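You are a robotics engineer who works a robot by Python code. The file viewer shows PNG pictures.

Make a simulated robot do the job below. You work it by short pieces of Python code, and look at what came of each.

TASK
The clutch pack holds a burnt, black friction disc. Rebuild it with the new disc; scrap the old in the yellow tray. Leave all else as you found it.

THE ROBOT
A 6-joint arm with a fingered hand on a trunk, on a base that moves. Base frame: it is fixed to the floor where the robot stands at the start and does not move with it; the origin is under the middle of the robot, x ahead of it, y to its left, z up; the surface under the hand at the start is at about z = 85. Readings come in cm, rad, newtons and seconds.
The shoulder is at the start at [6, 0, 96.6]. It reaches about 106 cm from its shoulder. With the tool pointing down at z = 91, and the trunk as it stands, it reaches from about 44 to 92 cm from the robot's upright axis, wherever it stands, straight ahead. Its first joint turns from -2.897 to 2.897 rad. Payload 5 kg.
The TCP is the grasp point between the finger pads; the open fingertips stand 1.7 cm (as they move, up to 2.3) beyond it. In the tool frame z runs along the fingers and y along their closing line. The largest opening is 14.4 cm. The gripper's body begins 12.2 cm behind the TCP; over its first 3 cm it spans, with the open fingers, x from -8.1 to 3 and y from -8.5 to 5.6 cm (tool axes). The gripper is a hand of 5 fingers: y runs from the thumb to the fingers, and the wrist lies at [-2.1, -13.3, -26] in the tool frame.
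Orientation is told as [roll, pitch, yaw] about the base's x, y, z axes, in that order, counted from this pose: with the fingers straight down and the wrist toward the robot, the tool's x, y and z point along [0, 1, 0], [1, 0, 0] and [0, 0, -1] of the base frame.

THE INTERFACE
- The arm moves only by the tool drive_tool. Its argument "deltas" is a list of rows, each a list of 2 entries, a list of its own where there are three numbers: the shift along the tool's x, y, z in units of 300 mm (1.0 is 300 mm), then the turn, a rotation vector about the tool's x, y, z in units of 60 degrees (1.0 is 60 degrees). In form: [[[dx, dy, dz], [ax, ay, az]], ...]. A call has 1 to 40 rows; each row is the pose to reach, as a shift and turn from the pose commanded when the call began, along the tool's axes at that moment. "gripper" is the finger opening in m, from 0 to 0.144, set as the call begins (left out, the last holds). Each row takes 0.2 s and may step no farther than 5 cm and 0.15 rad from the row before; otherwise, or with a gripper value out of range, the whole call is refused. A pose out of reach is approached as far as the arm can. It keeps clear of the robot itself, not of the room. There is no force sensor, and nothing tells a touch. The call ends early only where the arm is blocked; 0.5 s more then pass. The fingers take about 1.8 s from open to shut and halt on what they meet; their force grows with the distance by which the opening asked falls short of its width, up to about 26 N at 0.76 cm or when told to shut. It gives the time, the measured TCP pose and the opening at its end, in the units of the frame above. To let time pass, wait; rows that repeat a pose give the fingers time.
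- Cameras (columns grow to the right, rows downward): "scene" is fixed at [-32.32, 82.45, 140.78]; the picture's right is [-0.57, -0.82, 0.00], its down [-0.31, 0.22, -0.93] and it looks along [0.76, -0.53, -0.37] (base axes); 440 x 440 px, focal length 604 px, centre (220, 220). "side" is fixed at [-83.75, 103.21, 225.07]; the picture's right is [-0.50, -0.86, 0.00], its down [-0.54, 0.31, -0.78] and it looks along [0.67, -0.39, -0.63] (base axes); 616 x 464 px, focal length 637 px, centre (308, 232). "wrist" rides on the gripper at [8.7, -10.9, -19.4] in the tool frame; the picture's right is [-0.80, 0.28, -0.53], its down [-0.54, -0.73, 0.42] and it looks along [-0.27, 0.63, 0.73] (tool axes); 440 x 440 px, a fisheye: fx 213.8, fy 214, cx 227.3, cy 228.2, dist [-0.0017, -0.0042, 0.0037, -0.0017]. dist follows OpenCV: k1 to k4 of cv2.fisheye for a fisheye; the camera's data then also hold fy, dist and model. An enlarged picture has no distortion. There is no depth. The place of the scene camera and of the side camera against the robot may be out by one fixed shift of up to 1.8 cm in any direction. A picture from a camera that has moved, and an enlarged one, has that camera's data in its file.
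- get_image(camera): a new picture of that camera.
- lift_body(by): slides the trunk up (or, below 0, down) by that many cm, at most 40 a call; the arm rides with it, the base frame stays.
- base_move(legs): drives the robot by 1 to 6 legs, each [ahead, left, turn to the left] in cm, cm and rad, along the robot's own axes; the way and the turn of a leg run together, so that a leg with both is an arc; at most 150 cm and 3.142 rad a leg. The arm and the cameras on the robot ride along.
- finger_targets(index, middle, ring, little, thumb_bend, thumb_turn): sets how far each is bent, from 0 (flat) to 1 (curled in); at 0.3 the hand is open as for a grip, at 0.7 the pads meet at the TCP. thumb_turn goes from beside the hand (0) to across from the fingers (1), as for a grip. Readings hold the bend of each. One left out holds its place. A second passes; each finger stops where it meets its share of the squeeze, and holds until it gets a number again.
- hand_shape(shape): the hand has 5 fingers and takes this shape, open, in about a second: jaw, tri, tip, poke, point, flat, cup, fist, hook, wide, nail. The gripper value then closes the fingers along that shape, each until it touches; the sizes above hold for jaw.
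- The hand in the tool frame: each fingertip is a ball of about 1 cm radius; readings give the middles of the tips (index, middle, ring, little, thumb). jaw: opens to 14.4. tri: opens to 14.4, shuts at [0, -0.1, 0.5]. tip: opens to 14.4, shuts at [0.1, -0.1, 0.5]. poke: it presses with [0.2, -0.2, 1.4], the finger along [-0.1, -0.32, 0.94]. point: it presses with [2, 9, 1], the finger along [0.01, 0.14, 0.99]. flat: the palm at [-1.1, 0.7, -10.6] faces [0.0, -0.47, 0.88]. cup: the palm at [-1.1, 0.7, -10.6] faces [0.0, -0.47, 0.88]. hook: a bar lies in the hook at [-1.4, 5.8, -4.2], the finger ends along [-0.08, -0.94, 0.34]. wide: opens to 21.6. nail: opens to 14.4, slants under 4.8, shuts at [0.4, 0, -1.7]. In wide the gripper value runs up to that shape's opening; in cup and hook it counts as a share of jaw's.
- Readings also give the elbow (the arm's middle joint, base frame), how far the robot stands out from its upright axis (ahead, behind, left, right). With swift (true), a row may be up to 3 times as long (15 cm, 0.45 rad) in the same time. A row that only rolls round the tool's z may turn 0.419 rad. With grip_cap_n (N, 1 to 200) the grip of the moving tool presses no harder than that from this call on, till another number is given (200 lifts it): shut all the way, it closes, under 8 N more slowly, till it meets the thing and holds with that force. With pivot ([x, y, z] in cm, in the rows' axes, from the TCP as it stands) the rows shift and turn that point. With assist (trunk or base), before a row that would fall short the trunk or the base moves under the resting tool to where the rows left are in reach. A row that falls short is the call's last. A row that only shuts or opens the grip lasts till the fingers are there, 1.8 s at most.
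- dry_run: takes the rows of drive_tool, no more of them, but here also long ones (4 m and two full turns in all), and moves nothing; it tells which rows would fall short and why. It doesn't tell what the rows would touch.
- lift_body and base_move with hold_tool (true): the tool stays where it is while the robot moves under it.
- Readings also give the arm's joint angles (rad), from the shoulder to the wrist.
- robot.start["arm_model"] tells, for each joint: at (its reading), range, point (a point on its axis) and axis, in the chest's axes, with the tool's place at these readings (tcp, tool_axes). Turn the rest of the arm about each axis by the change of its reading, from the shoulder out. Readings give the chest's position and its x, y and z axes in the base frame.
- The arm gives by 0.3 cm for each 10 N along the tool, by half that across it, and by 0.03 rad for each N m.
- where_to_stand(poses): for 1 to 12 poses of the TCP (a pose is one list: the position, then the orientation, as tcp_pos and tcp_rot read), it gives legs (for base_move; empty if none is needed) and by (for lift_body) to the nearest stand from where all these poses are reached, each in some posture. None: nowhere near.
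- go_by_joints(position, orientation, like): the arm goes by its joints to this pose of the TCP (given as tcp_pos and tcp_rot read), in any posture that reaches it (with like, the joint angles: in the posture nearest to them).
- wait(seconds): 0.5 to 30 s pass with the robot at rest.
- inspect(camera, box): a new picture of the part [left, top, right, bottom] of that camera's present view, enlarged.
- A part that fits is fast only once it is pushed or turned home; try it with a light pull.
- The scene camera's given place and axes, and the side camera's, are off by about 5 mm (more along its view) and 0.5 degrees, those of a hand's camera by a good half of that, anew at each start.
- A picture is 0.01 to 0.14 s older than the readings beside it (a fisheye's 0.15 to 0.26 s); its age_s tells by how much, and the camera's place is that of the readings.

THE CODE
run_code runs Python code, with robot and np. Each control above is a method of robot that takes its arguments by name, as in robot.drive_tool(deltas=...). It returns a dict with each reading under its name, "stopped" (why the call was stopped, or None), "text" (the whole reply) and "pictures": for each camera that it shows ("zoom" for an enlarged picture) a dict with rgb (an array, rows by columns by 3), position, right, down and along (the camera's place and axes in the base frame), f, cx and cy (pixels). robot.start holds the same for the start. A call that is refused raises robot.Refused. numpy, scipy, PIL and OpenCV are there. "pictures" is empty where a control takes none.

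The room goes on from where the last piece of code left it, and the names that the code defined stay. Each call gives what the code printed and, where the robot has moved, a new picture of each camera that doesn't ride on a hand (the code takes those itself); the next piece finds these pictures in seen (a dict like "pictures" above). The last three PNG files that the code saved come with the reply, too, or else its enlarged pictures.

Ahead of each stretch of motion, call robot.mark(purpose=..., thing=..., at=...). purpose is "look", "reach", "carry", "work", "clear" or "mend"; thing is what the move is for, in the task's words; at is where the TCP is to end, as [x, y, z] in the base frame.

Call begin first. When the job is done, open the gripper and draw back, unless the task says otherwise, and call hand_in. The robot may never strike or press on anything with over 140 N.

Request:
begin()

```text
The code runs in /workdir/runs/start0.
t: 0.0
tcp_pos: [53.83, 1.62, 108.82]
tcp_rot: [-0.003, -0.001, 0.002]
width: 14.36
shape: jaw
bend: [0.3, 0.3, 0.3, 0.3, 0.3, 0.97]
fingertips: [[0.86, 8.12, 0.55], [-1.61, 8.26, 0.57], [-3.9, 8.29, -0.06], [-6.15, 8.07, -2.55], [0.0, -8.29, 0.35]]
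joint angles: [0.017, -0.297, 0.0, 1.883, -0.272, 1.065, -0.309]
elbow: [-0.69, 0.09, 131.58]
trunk travel left (down, up): [-37.5, 21.5]
robot x, y, heading: [-0.03, -0.09, 0.003]
stands out: [64.6, 31.9, 31.9, 31.9]
chest position: [0.04, 0.06, 96.51]
chest axes: [[1.0, 0.0, -0.0004], [0.0, 1.0, -0.0004], [0.0004, 0.0004, 1.0]]
at 0 s; pictures: scene, side
```

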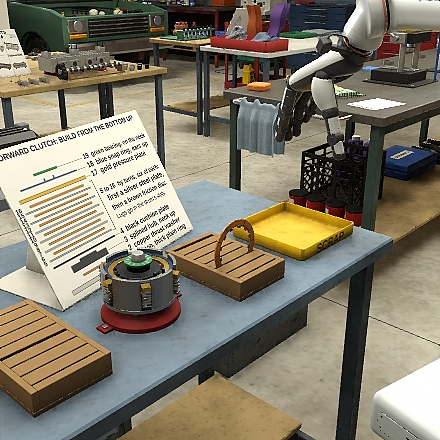

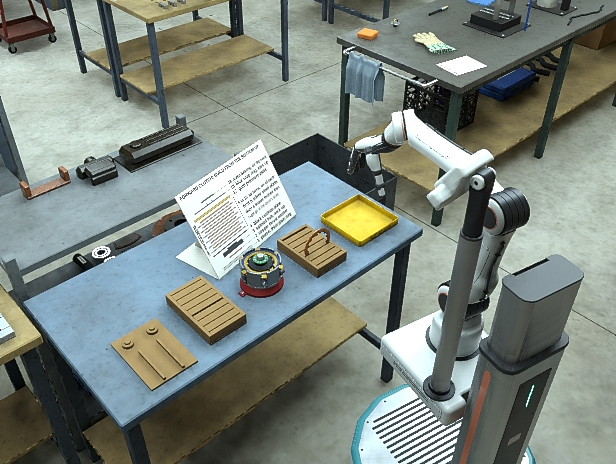

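```python
from PIL import Image
import cv2
def save(p,name,scale=1):
    im=Image.fromarray(p['rgb'])
    if scale!=1: im=im.resize((int(im.width*scale),int(im.height*scale)),Image.LANCZOS)
    im.save(name)
print(robot.start.keys())
r=robot.inspect(camera='scene',box=[0,110,200,310]); save(r['pictures']['zoom'],'a.png'); print(r['text'])
r=robot.inspect(camera='scene',box=[90,240,190,340]); save(r['pictures']['zoom'],'b.png')
r=robot.inspect(camera='side',box=[165,135,305,275]); save(r['pictures']['zoom'],'c.png')
print({k:(v if k!='rgb' else v.shape) for k,v in r['pictures']['zoom'].items()})
print(robot.start['arm_model'])
```

```text
dict_keys(['stopped', 'text', 't', 'tcp_pos', 'tcp_rot', 'width', 'shape', 'bend', 'fingertips', 'joint angles', 'elbow', 'trunk travel left (down, up)', 'robot x, y, heading', 'stands out', 'chest position', 'chest axes', 'pictures', 'arm_model'])
2.20 times; it has an f, cx and cy of its own
{'position': array([-83.75, 103.21, 225.07]), 'right': array([-0.5033, -0.8641,  0.    ]), 'down': array([-0.5406,  0.3149, -0.7801]), 'along': array([ 0.6741, -0.3927, -0.6256]), 'f': 2112.6, 'cx': 549.9, 'cy': 321.5, 'age_s': 0.066, 'rgb': (464, 616, 3)}
{'at': [0.01763, -0.29723, 0.0, 1.88304, -0.27279, 1.06448, -0.30892], 'range': [[-2.86234, 2.86234], [-1.46608, 2.05949], [0.0, 0.0], [0.03491, 2.56563], [-2.86234, 2.86234], [-2.86234, 2.86234], [-3.00197, 3.00197]], 'point': [[5.97, -0.03, -17.14], [5.96, -0.04, 0.03], [2.85, 0.01, 10.17], [-0.67, 0.06, 34.99], [12.52, -0.17, 38.71], [40.41, -0.67, 38.3], [44.62, -0.66, 32.72]], 'axis': [[0.0004, 0.0004, -1.0], [0.0177, 0.9998, 0.0004], [0.0, 0.0, 0.0], [0.0177, 0.9998, 0.0004], [0.9997, -0.0177, -0.0147], [0.5114, 0.8251, -0.2403], [0.6022, 0.0004, -0.7983]], 'slides': [False, False, False,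 False, False, False, False], 'tcp': [53.75, 1.48, 12.29], 'tool_axes': [[0.0, 1.0, 0.0005], [1.0, 0.0, 0.0005], [0.0005, 0.0005, -1.0]]}
at 0 s; pictures: a.png, b.png, c.png
```

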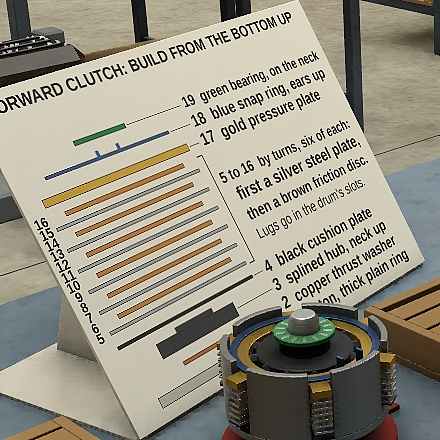

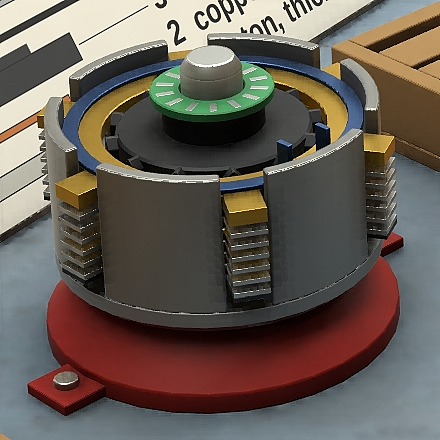

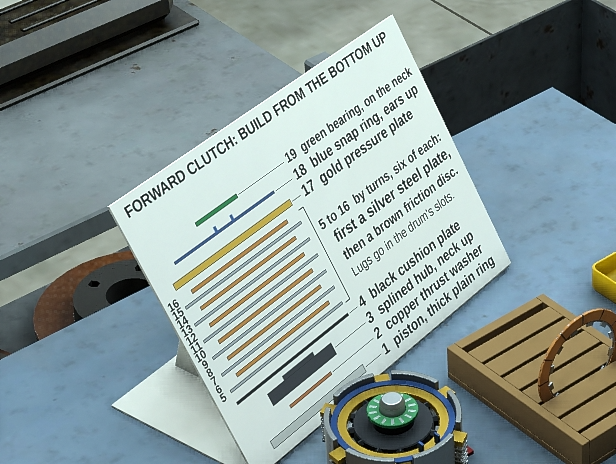

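```python
r=robot.inspect(camera='side',box=[225,240,300,300]); Z1=r['pictures']['zoom']; save(Z1,'a.png',1.5); print(r['text'])
r=robot.inspect(camera='side',box=[100,270,260,400]); Z2=r['pictures']['zoom']; save(Z2,'b.png',1.5)
r=robot.inspect(camera='side',box=[270,185,410,290]); Z3=r['pictures']['zoom']; save(Z3,'c.png',1.5)
```

```text
7.73 times; it has an f, cx and cy of its own
at 0 s; pictures: a.png, b.png, c.png
```

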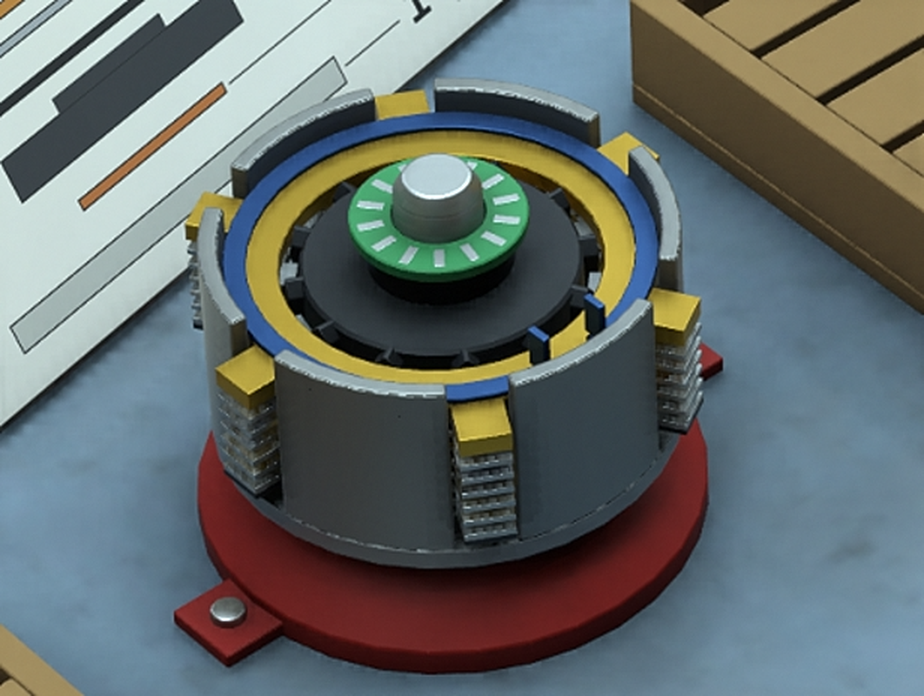

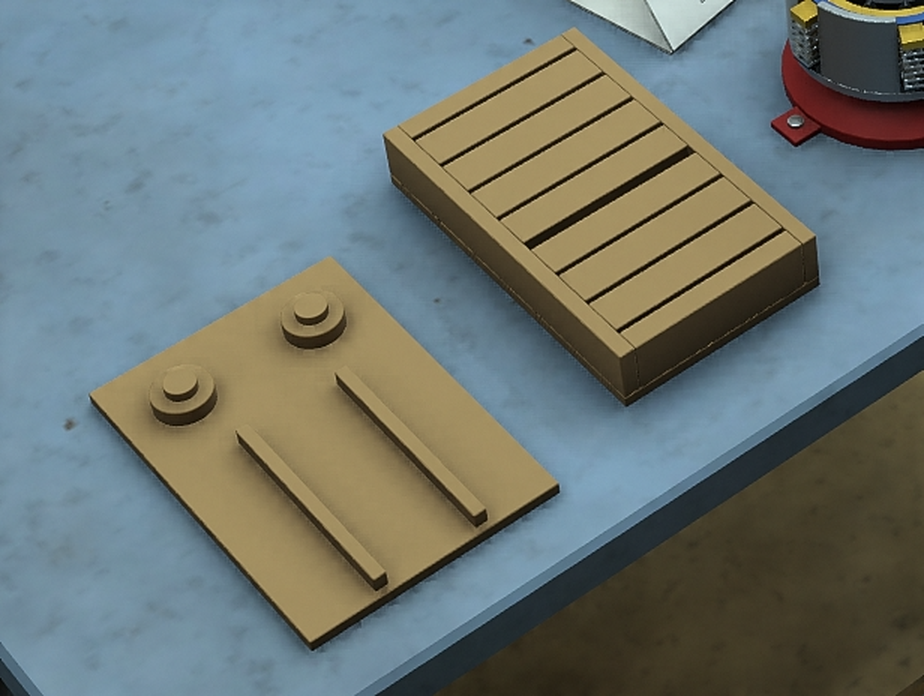

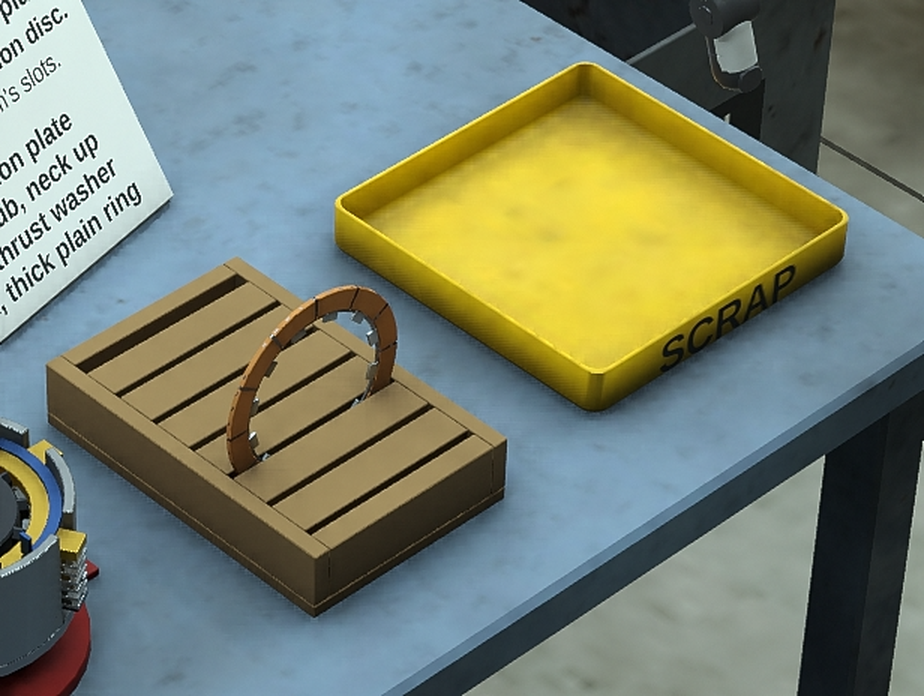

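```python
r=robot.inspect(camera='scene',box=[102,240,178,316]); Z4=r['pictures']['zoom']; save(Z4,'a.png',2); print(r['text'])
r=robot.inspect(camera='scene',box=[165,195,290,320]); Z5=r['pictures']['zoom']; save(Z5,'b.png',2)
r=robot.get_image(camera='wrist'); W0=r['pictures']['wrist']; save(W0,'c.png',2)
print({k:(v if k!='rgb' else v.shape) for k,v in W0.items()})
```

```text
5.79 times; it has an f, cx and cy of its own
{'position': array([ 42.82,  10.36, 127.99]), 'right': array([ 0.285 , -0.7965,  0.5332]), 'down': array([-0.7266, -0.5424, -0.4218]), 'along': array([ 0.6252, -0.2672, -0.7333]), 'f': 213.8, 'cx': 227.3, 'cy': 228.2, 'fy': 214.0, 'dist': array([-0.0017, -0.0042,  0.0037, -0.0017]), 'model': 'fisheye', 'age_s': 0.227, 'rgb': (440, 440, 3)}
at 0 s; pictures: a.png, b.png, c.png
```

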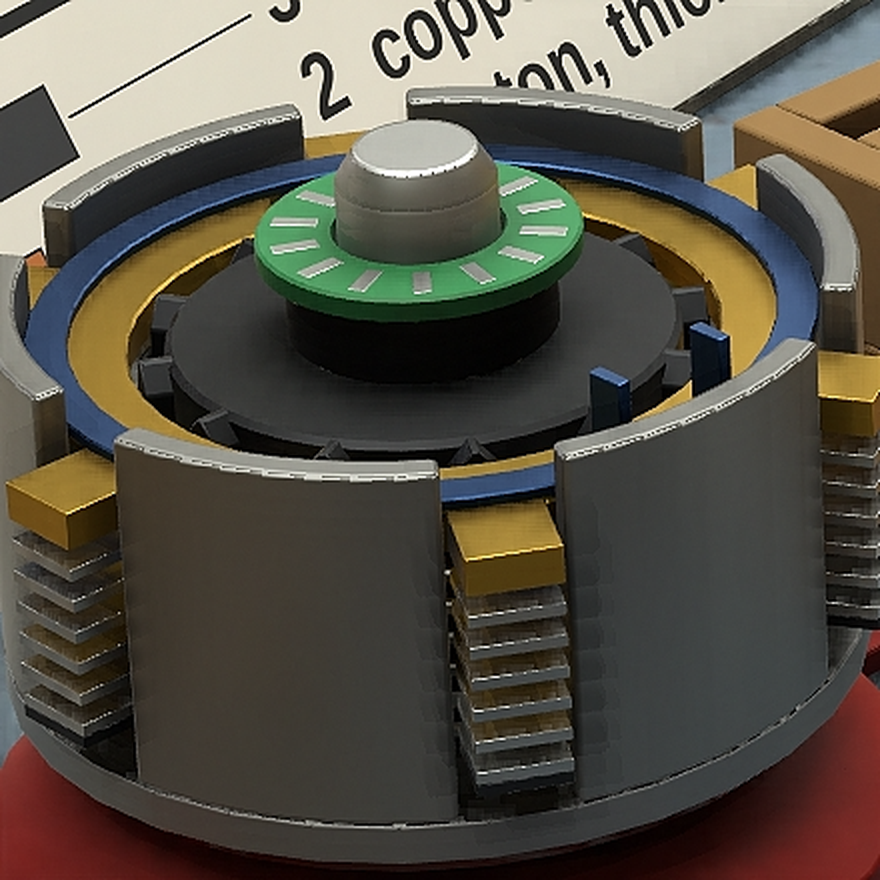

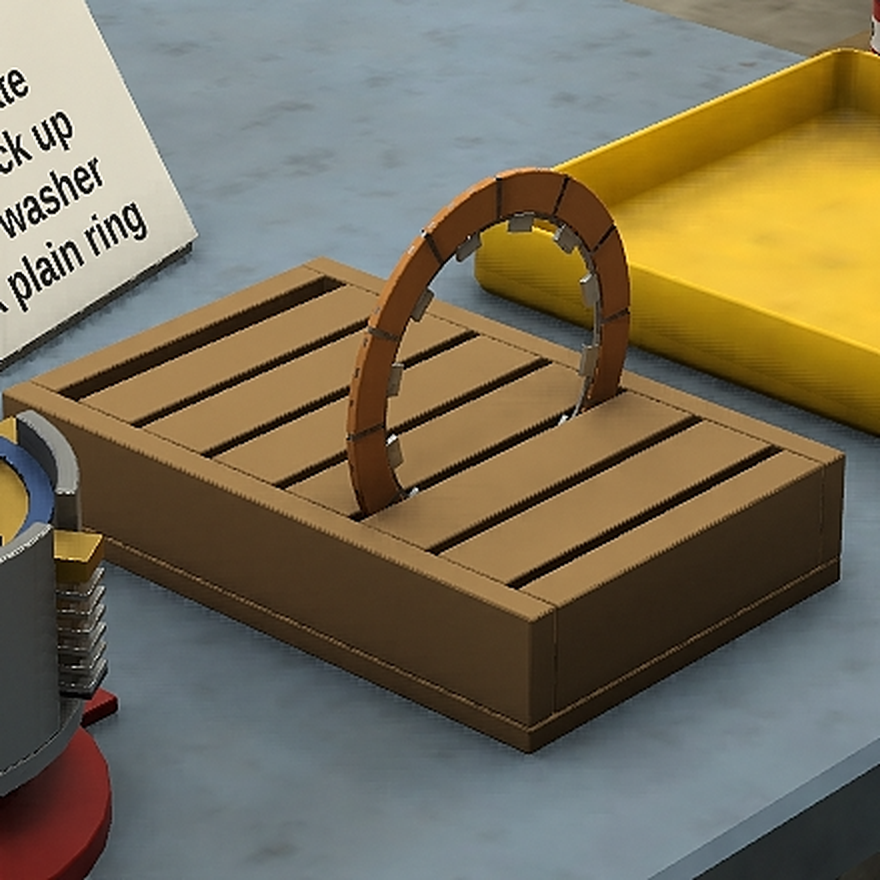

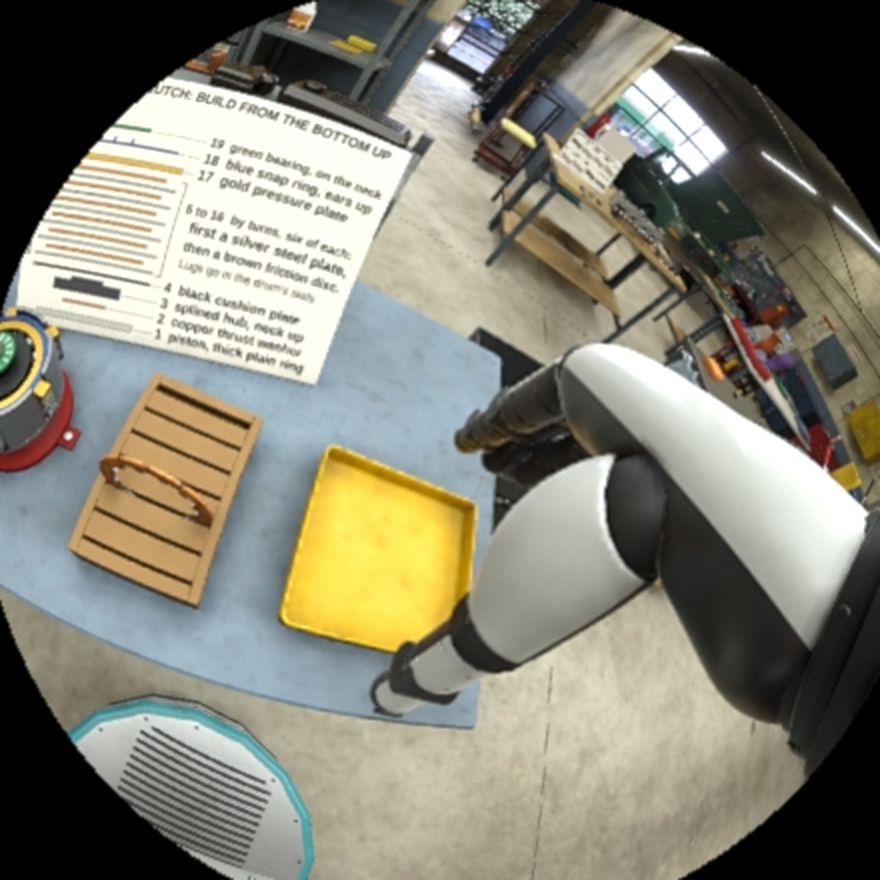

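```python
def crop(p,box,name,scale):
    im=Image.fromarray(p['rgb']).crop(box)
    im=im.resize((int(im.width*scale),int(im.height*scale)),Image.BICUBIC); im.save(name)
r=robot.inspect(camera='scene',box=[128,278,164,314]); Z=r['pictures']['zoom']; save(Z,'a.png',2); print(r['text'])
r=robot.inspect(camera='scene',box=[95,274,131,310]); Z=r['pictures']['zoom']; save(Z,'b.png',2); print(r['text'])
r=robot.inspect(camera='scene',box=[155,264,191,300]); Z=r['pictures']['zoom']; save(Z,'c.png',2); print(r['text'])
```

```text
12.22 times; it has an f, cx and cy of its own
12.22 times; it has an f, cx and cy of its own
12.22 times; it has an f, cx and cy of its own
at 0 s; pictures: a.png, b.png, c.png
```

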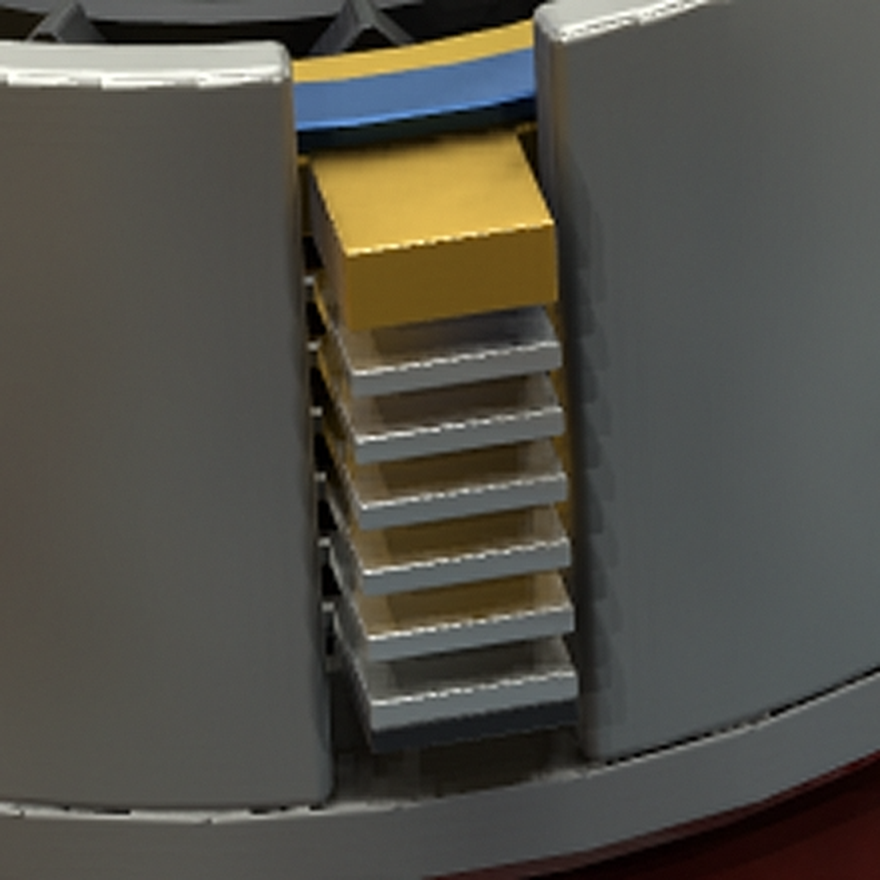

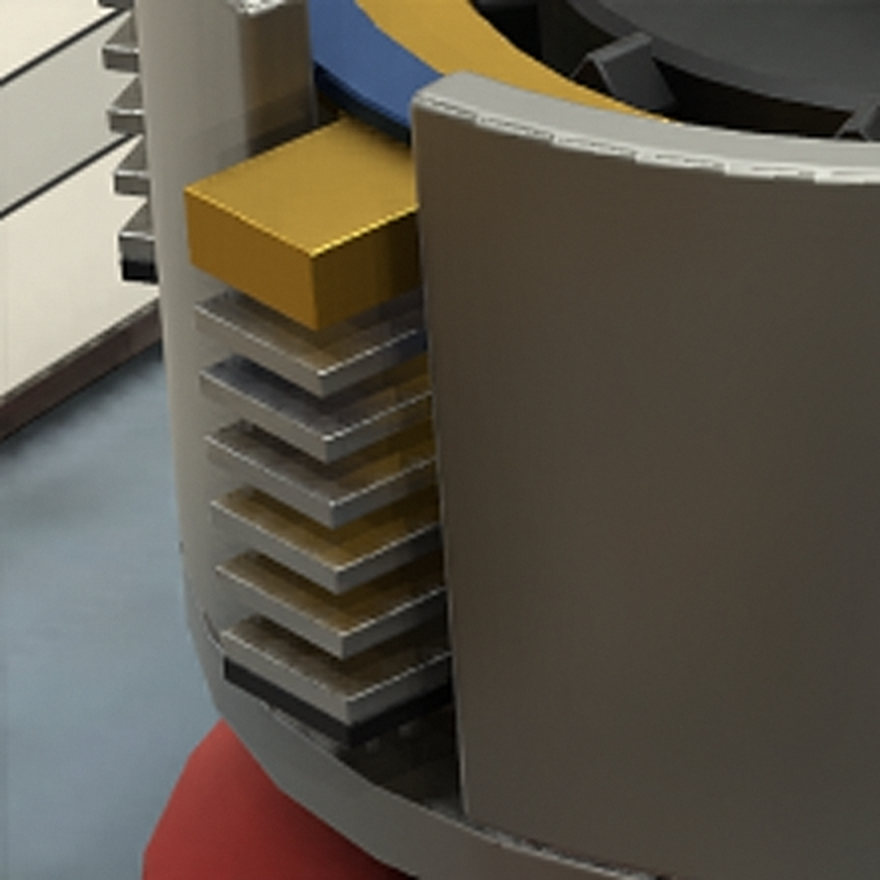

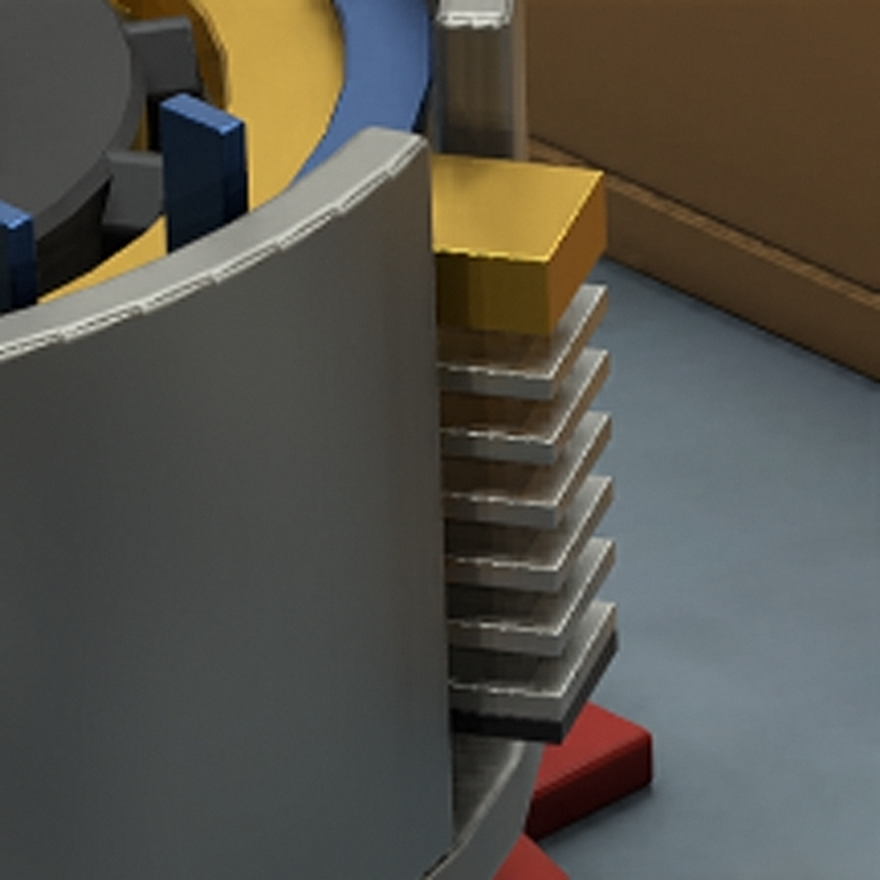

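```python
from scipy.spatial.transform import Rotation as Rot
from scipy.optimize import least_squares
np.set_printoptions(precision=2,suppress=True,linewidth=160)
def camR(p): 
    M=np.array([p['right'],p['down'],p['along']],float)
    U,S,Vt=np.linalg.svd(M); return U@Vt
def proj(p,X):
    X=np.atleast_2d(np.array(X,float)); c=(X-p['position'])@camR(p).T
    if p.get('model')=='fisheye':
        r=np.hypot(c[:,0],c[:,1]); th=np.arctan2(r,c[:,2]); k=p['dist']
        td=th*(1+k[0]*th**2+k[1]*th**4+k[2]*th**6+k[3]*th**8)
        return np.c_[p['cx']+p['f']*td*c[:,0]/r,p['cy']+p['fy']*td*c[:,1]/r]
    return np.c_[p['cx']+p['f']*c[:,0]/c[:,2],p['cy']+p.get('fy',p['f'])*c[:,1]/c[:,2]]
def ray(p,uv,s=1):
    u,v=np.array(uv,float)/s
    x=(u-p['cx'])/p['f']; y=(v-p['cy'])/p.get('fy',p['f'])
    if p.get('model')=='fisheye':
        td=np.hypot(x,y); th=td; k=p['dist']
        for i in range(20): th=td/(1+k[0]*th**2+k[1]*th**4+k[2]*th**6+k[3]*th**8)
        d=np.array([np.sin(th)*x/td,np.sin(th)*y/td,np.cos(th)])
    else: d=np.array([x,y,1.]); d/=np.linalg.norm(d)
    return np.array(p['position'],float),camR(p).T@d
def onz(p,uv,z,s=1):
    o,d=ray(p,uv,s); return o+d*(z-o[2])/d[2]
def tri(*rays):
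    A=np.zeros((3,3));b=np.zeros(3)
    for o,d in rays:
        M=np.eye(3)-np.outer(d,d);A+=M;b+=M@o
    X=np.linalg.solve(A,b)
    return X,np.array([np.linalg.norm(np.cross(X-o,d)) for o,d in rays])
for n,a,b in [('neck',(416,151),(437,176)),('A1',(468,562),(461,441)),('A2',(564,546),(513,434)),('B1',(7,483),(215,370)),('B2',(68,514),(247,391)),('e1',(610,377),(539,333)),('e2',(710,333),(594,301))]:
    print(n,*tri(ray(Z4,a,2),ray(Z1,b,1.5)))
# right rack corners top
for n,a,b,c in [('fl',(531,617),(315,560),(69,546)),('fr',(845,456),(507,439),(199,596)),('br',(318,257),(235,257),(263,418)),('bl',(3,391),(47,363),(160,374))]:
    print(n,*tri(ray(Z5,a,2),ray(Z3,b,1.5)),'|',*tri(ray(Z5,a,2),ray(Z3,b,1.5),ray(W0,c,2)))
print('rack bottom',*tri(ray(Z5,(529,753),2),ray(Z3,(314,617),1.5)))
r=robot.inspect(camera='wrist',box=[0,140,70,245]); WZ1=r['pictures']['zoom']; save(WZ1,'a.png',2); print(r['text'])
r=robot.inspect(camera='wrist',box=[25,180,145,310]); WZ2=r['pictures']['zoom']; save(WZ2,'b.png',2); print(r['text'])
r=robot.inspect(camera='scene',box=[260,50,370,160]); ZH=r['pictures']['zoom']; save(ZH,'c.png',2); print(r['text'])
```

```text
neck [50.69 41.33 97.84] [0.35 0.35]
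A1 [44.12 44.15 94.94] [0.32 0.32]
A2 [43.55 42.95 95.07] [0.31 0.31]
B1 [49.81 48.39 94.94] [0.36 0.36]
B2 [48.86 47.93 94.73] [0.37 0.37]
e1 [45.28 41.21 96.43] [0.32 0.32]
e2 [45.6  39.42 96.48] [0.33 0.33]
fl [42.42 25.91 91.24] [0.27 0.27] | [43.6  25.1  90.26] [0.35 0.35 0.06]
fr [45.51 13.04 90.92] [0.31 0.31] | [46.5  12.62 90.31] [0.63 0.12 0.58]
br [64.66 17.29 91.06] [0.37 0.37] | [64.8  17.11 90.87] [0.29 0.46 0.19]
bl [62.25 29.58 90.81] [0.38 0.38] | [62.66 29.15 90.27] [0.28 0.58 0.48]
rack bottom [42.74 25.7  87.2 ] [0.3 0.3]
0.90 times; it has an f, cx and cy of its own
1.84 times; it has an f, cx and cy of its own
4.00 times; it has an f, cx and cy of its own
at 0 s; pictures: a.png, b.png, c.png
```

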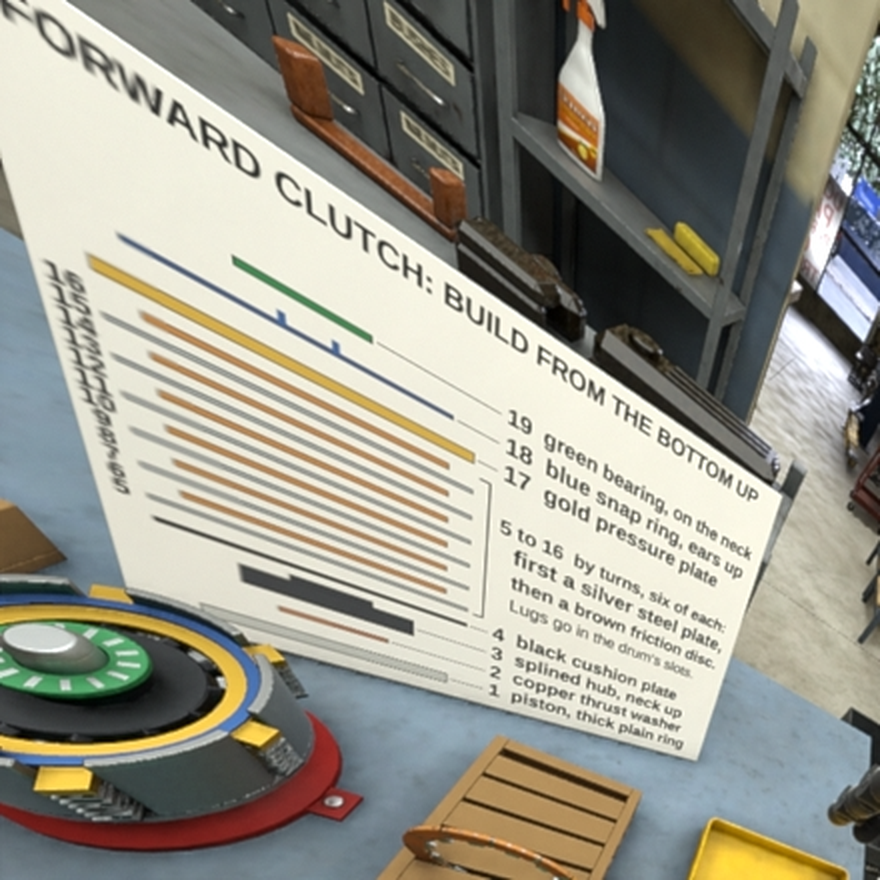

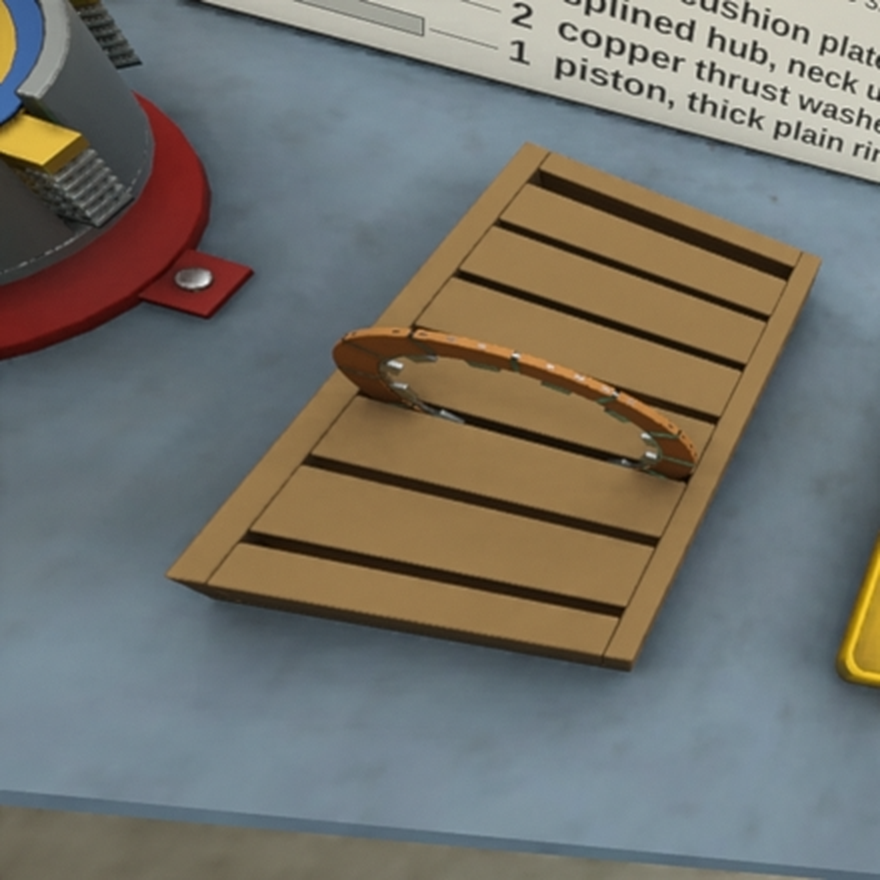

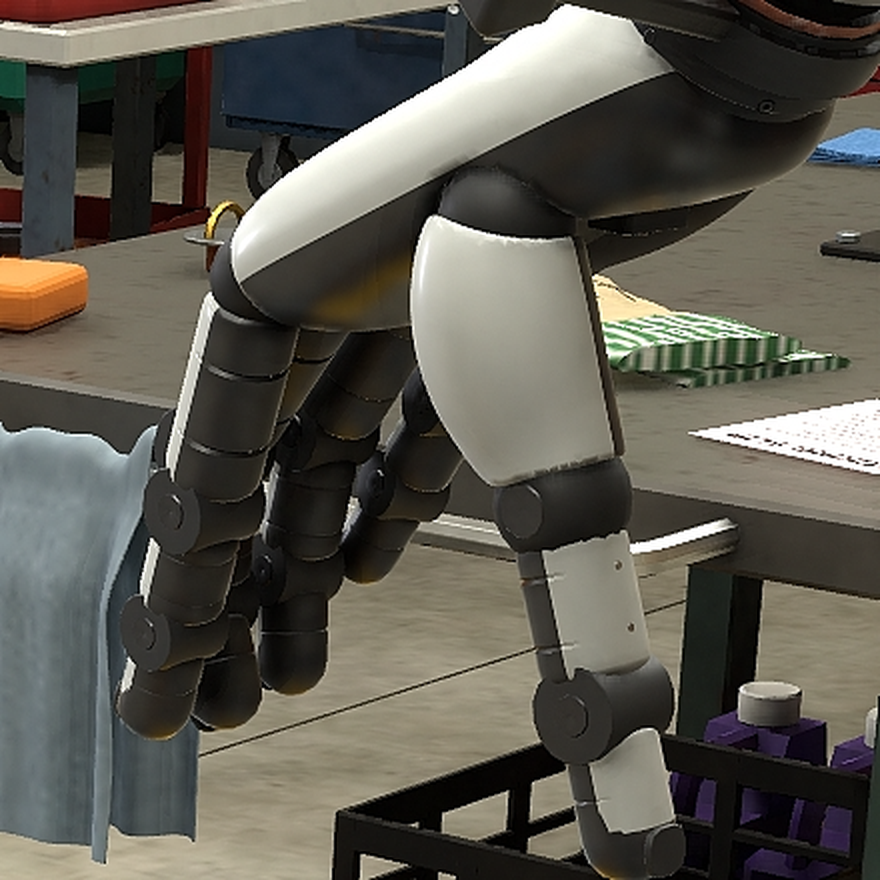

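```python
def avgzoom(cam,box,n=6):
    acc=None
    for i in range(n):
        p=robot.inspect(camera=cam,box=box)['pictures']['zoom']
        acc=p['rgb'].astype(float) if acc is None else acc+p['rgb']
    p=dict(p); p['rgbf']=acc/n; p['rgb']=np.clip(acc/n+.5,0,255).astype(np.uint8); return p
def gam(p,g=0.5):
    q=dict(p); q['rgb']=np.clip(255*(p.get('rgbf',p['rgb'].astype(float))/255)**g,0,255).astype(np.uint8); return q
Z=avgzoom('scene',[133,286,157,310],8); save(gam(Z,0.45),'a.png',2)
Z=avgzoom('side',[250,270,278,291],8); save(gam(Z,0.45),'b.png',1.5)
Z=avgzoom('side',[262,252,290,273],8); save(gam(Z,0.6),'c.png',1.5)
```

```text
at 0 s; pictures: a.png, b.png, c.png
```

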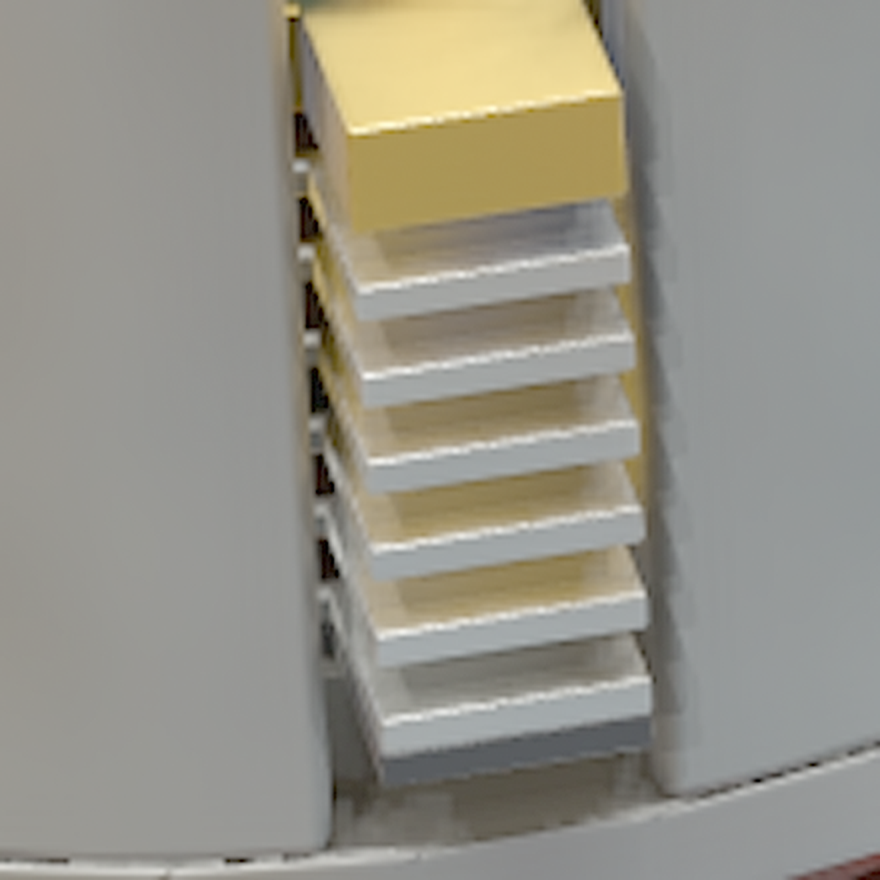

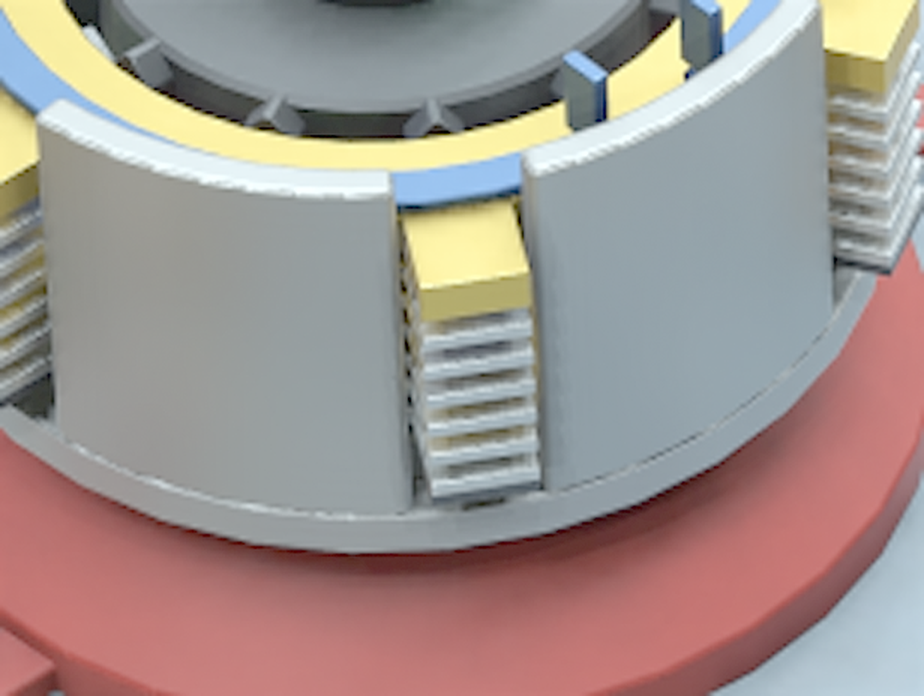

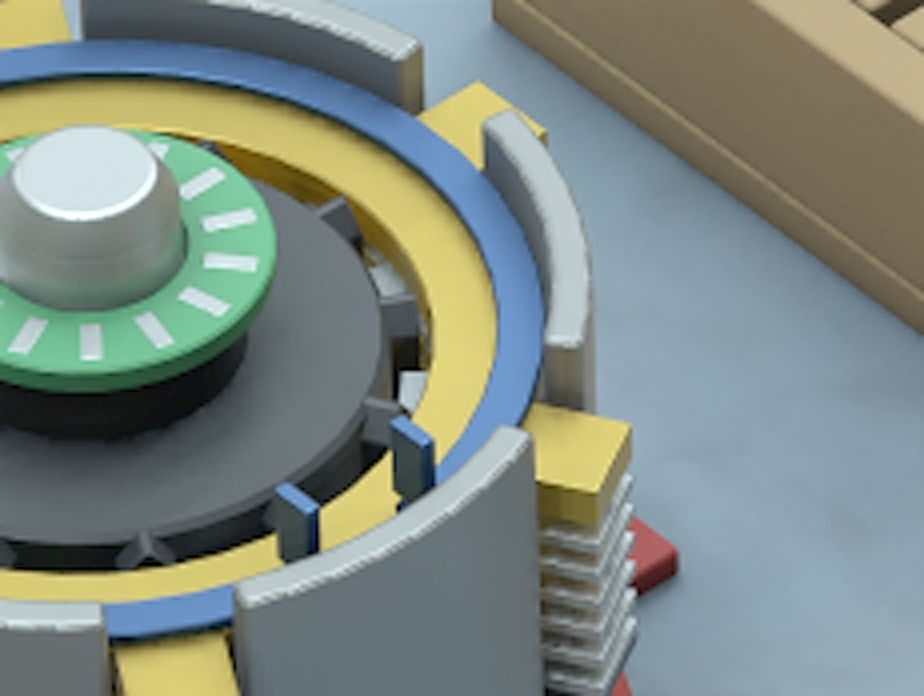

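```python
Z=avgzoom('scene',[133,286,157,310],12)
for (u,v) in [(303,132),(307,215),(312,300),(318,388),(322,472),(326,555)]:
    u//=2;v//=2
    print(Z['rgbf'][v-4:v+5,u-2:u+3].mean((0,1)))
q=dict(Z); q['rgb']=np.clip(Z['rgbf']*6,0,255).astype(np.uint8)
crop(q,(110,30,230,360),'a.png',2.6)
S_top=avgzoom('scene',[96,238,186,328],3); save(S_top,'b.png',2.2)
D_top=avgzoom('side',[228,243,296,294],3); save(D_top,'c.png',1.6)
```

```text
[5.16 2.37 1.21]
[3.62 1.35 0.68]
[4.37 1.89 0.53]
[2.94 2.25 0.97]
[4.3  2.25 1.55]
[4.8  4.18 3.71]
at 0 s; pictures: a.png, b.png, c.png
```

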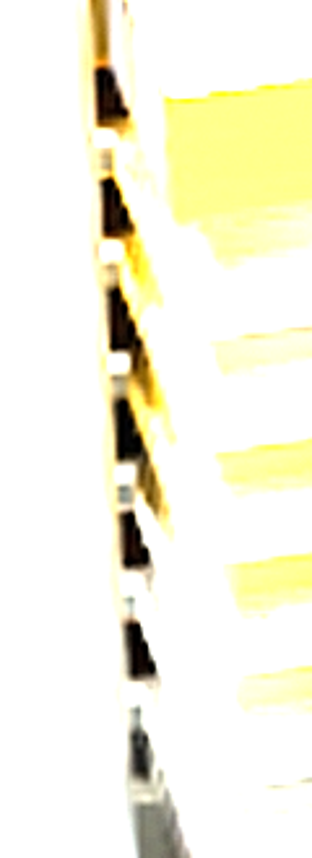

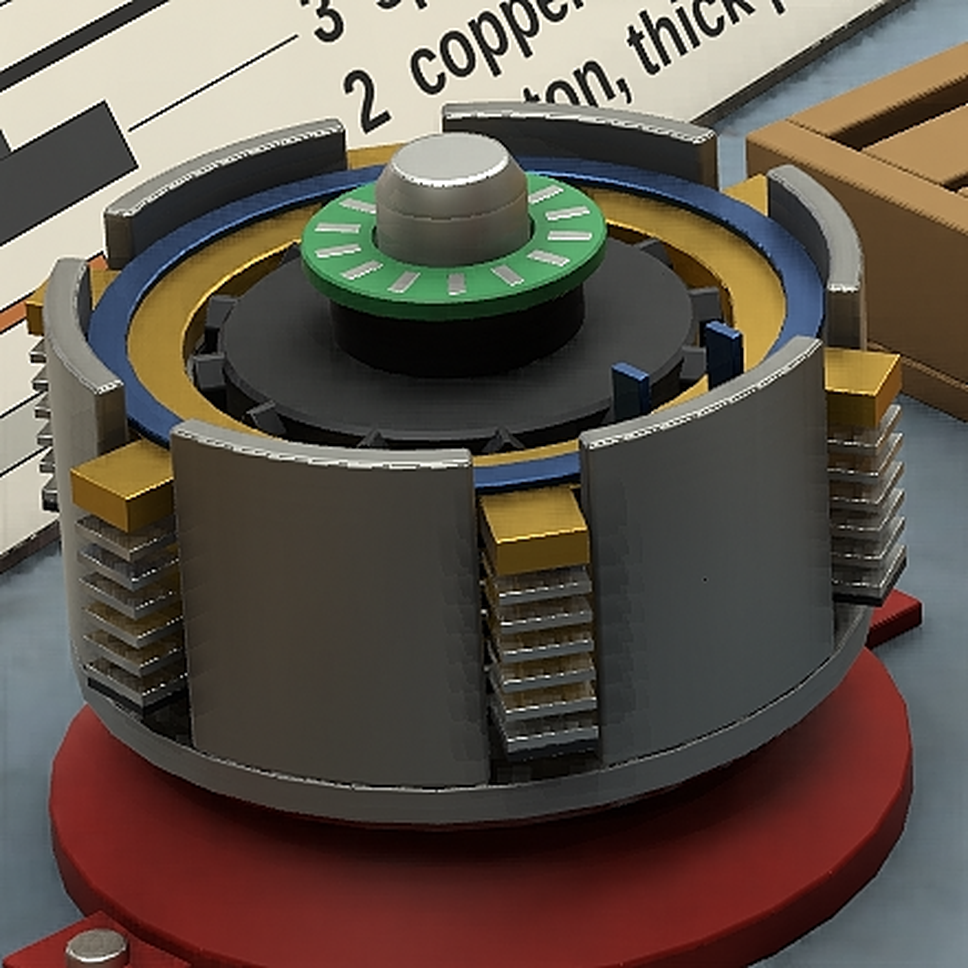

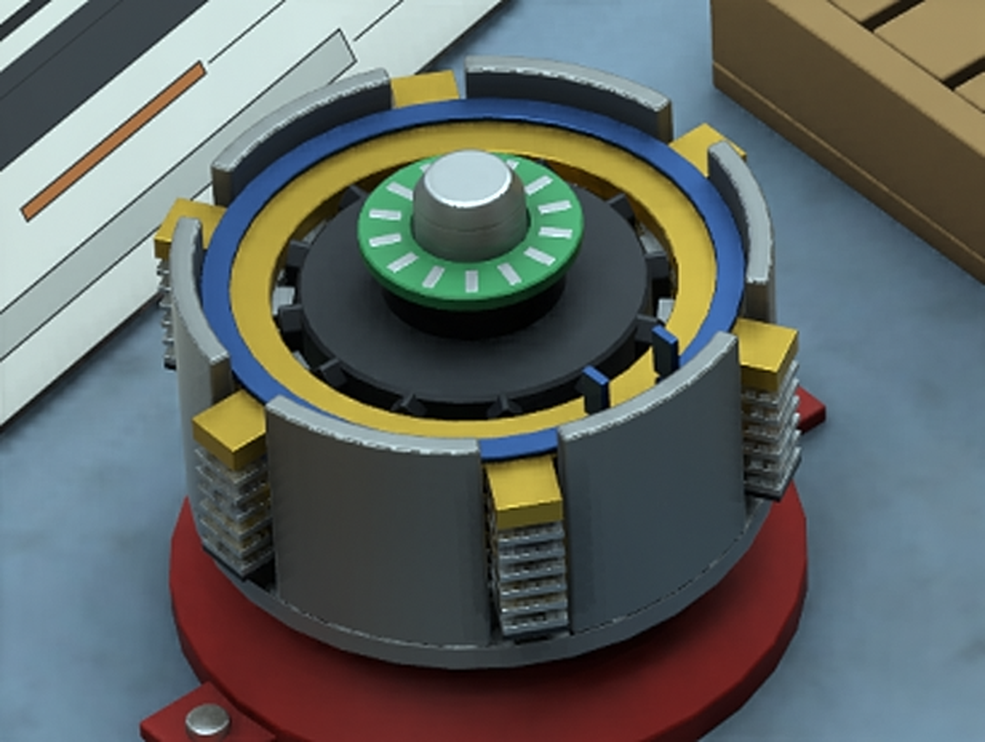

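```python
ZH1=avgzoom('scene',[265,85,365,165],2); 
ZH2=avgzoom('side',[335,135,415,205],2); 
def tool_R(rpy): return Rot.from_euler('xyz',rpy).as_matrix()@np.array([[0,1,0],[1,0,0],[0,0,-1.]]).T
st=robot.start
tips=np.array(st['tcp_pos'])+np.array(st['fingertips'])@tool_R(st['tcp_rot']).T
print(tips)
from PIL import ImageDraw
def overlay(p,name,s,pts=(),lines=(),balls=(),col='red'):
    im=Image.fromarray(p['rgb']); im=im.resize((int(im.width*s),int(im.height*s)),Image.BICUBIC); d=ImageDraw.Draw(im)
    for X in pts:
        u,v=proj(p,X)[0]*s; d.ellipse([u-2,v-2,u+2,v+2],outline=col)
    for L in lines:
        d.line([tuple(x) for x in proj(p,L)*s],fill=col,width=1)
    for X,r in balls:
        u,v=proj(p,X)[0]*s; dd=np.array(X)-p['position']; e=np.cross(dd,p['down']); e/=np.linalg.norm(e)
        rr=np.linalg.norm(proj(p,np.array(X)+e*r)[0]*s-[u,v]); d.ellipse([u-rr,v-rr,u+rr,v+rr],outline=col)
    im.save(name)
overlay(ZH1,'a.png',2,balls=[(t,1) for t in tips]); overlay(ZH2,'b.png',1.6,balls=[(t,1) for t in tips])
WZ3=avgzoom('wrist',[170,190,290,370],2); overlay(WZ3,'c.png',2,balls=[(t,1) for t in tips])
print(proj(ZH1,tips)*2,proj(ZH2,tips)*1.6)
```

```text
[[ 61.95   2.49 108.28]
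 [ 62.09   0.02 108.26]
 [ 62.13  -2.26 108.9 ]
 [ 61.91  -4.51 111.4 ]
 [ 45.54   1.6  108.46]]
[[ 77.51 603.15]
 [152.89 587.17]
 [225.15 547.38]
 [305.64 435.17]
 [600.43 749.42]] [[221.26 407.92]
 [284.78 384.07]
 [345.92 346.33]
 [413.55 262.64]
 [550.23 659.72]]
at 0 s; pictures: a.png, b.png, c.png
```

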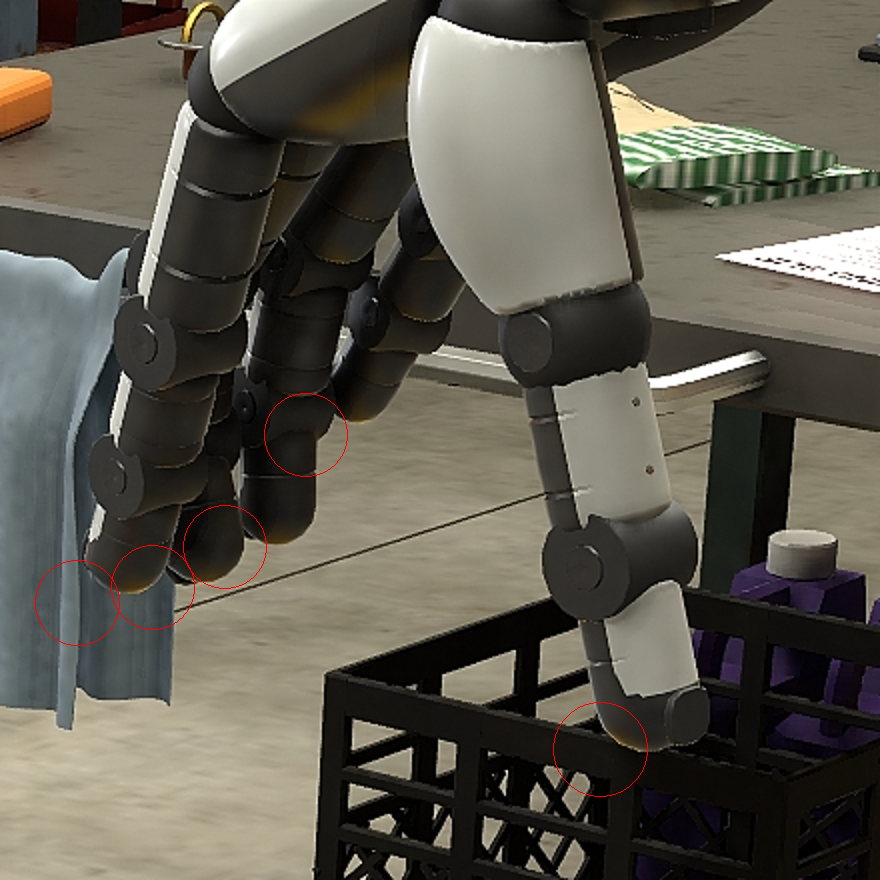

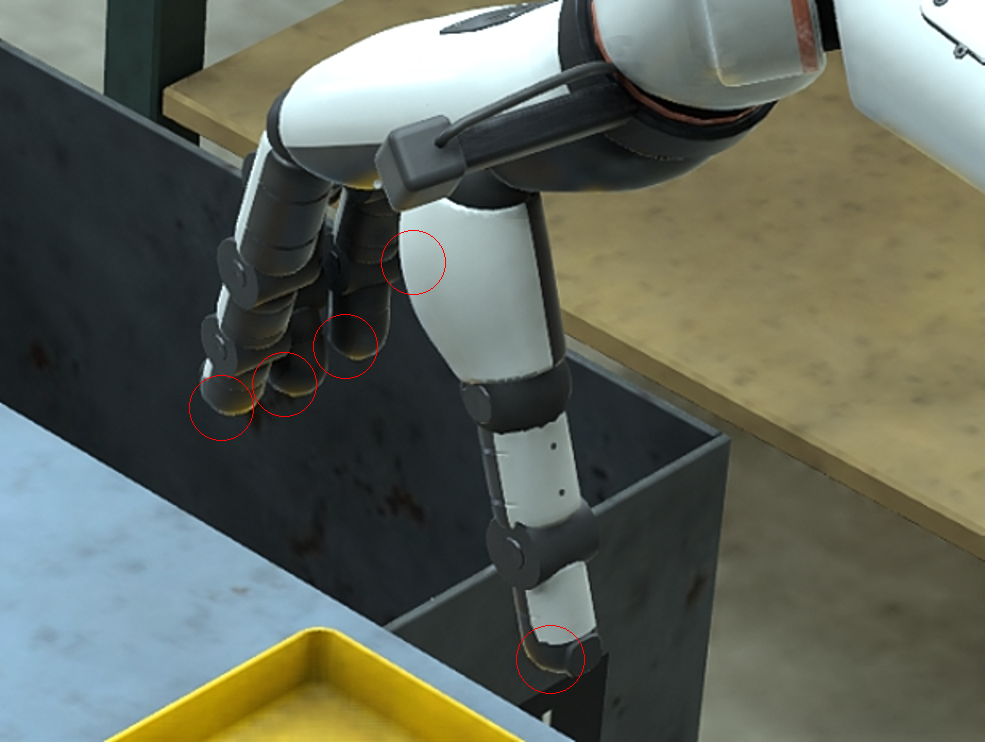

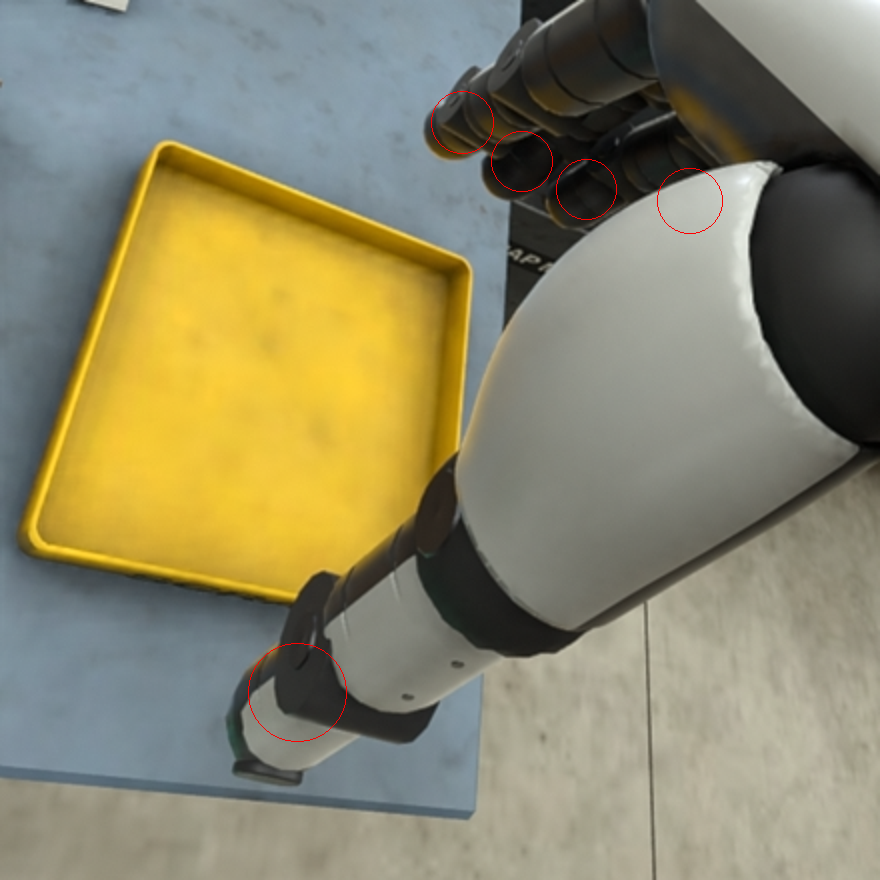

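```python
S_a=avgzoom('scene',[180,120,400,340],2); save(S_a,'a.png',2.2)
D_a=avgzoom('side',[230,125,430,275],2); save(D_a,'b.png',1.7)
W_a=avgzoom('wrist',[110,50,260,200],2); save(W_a,'c.png',2)
```

```text
at 0 s; pictures: a.png, b.png, c.png
```

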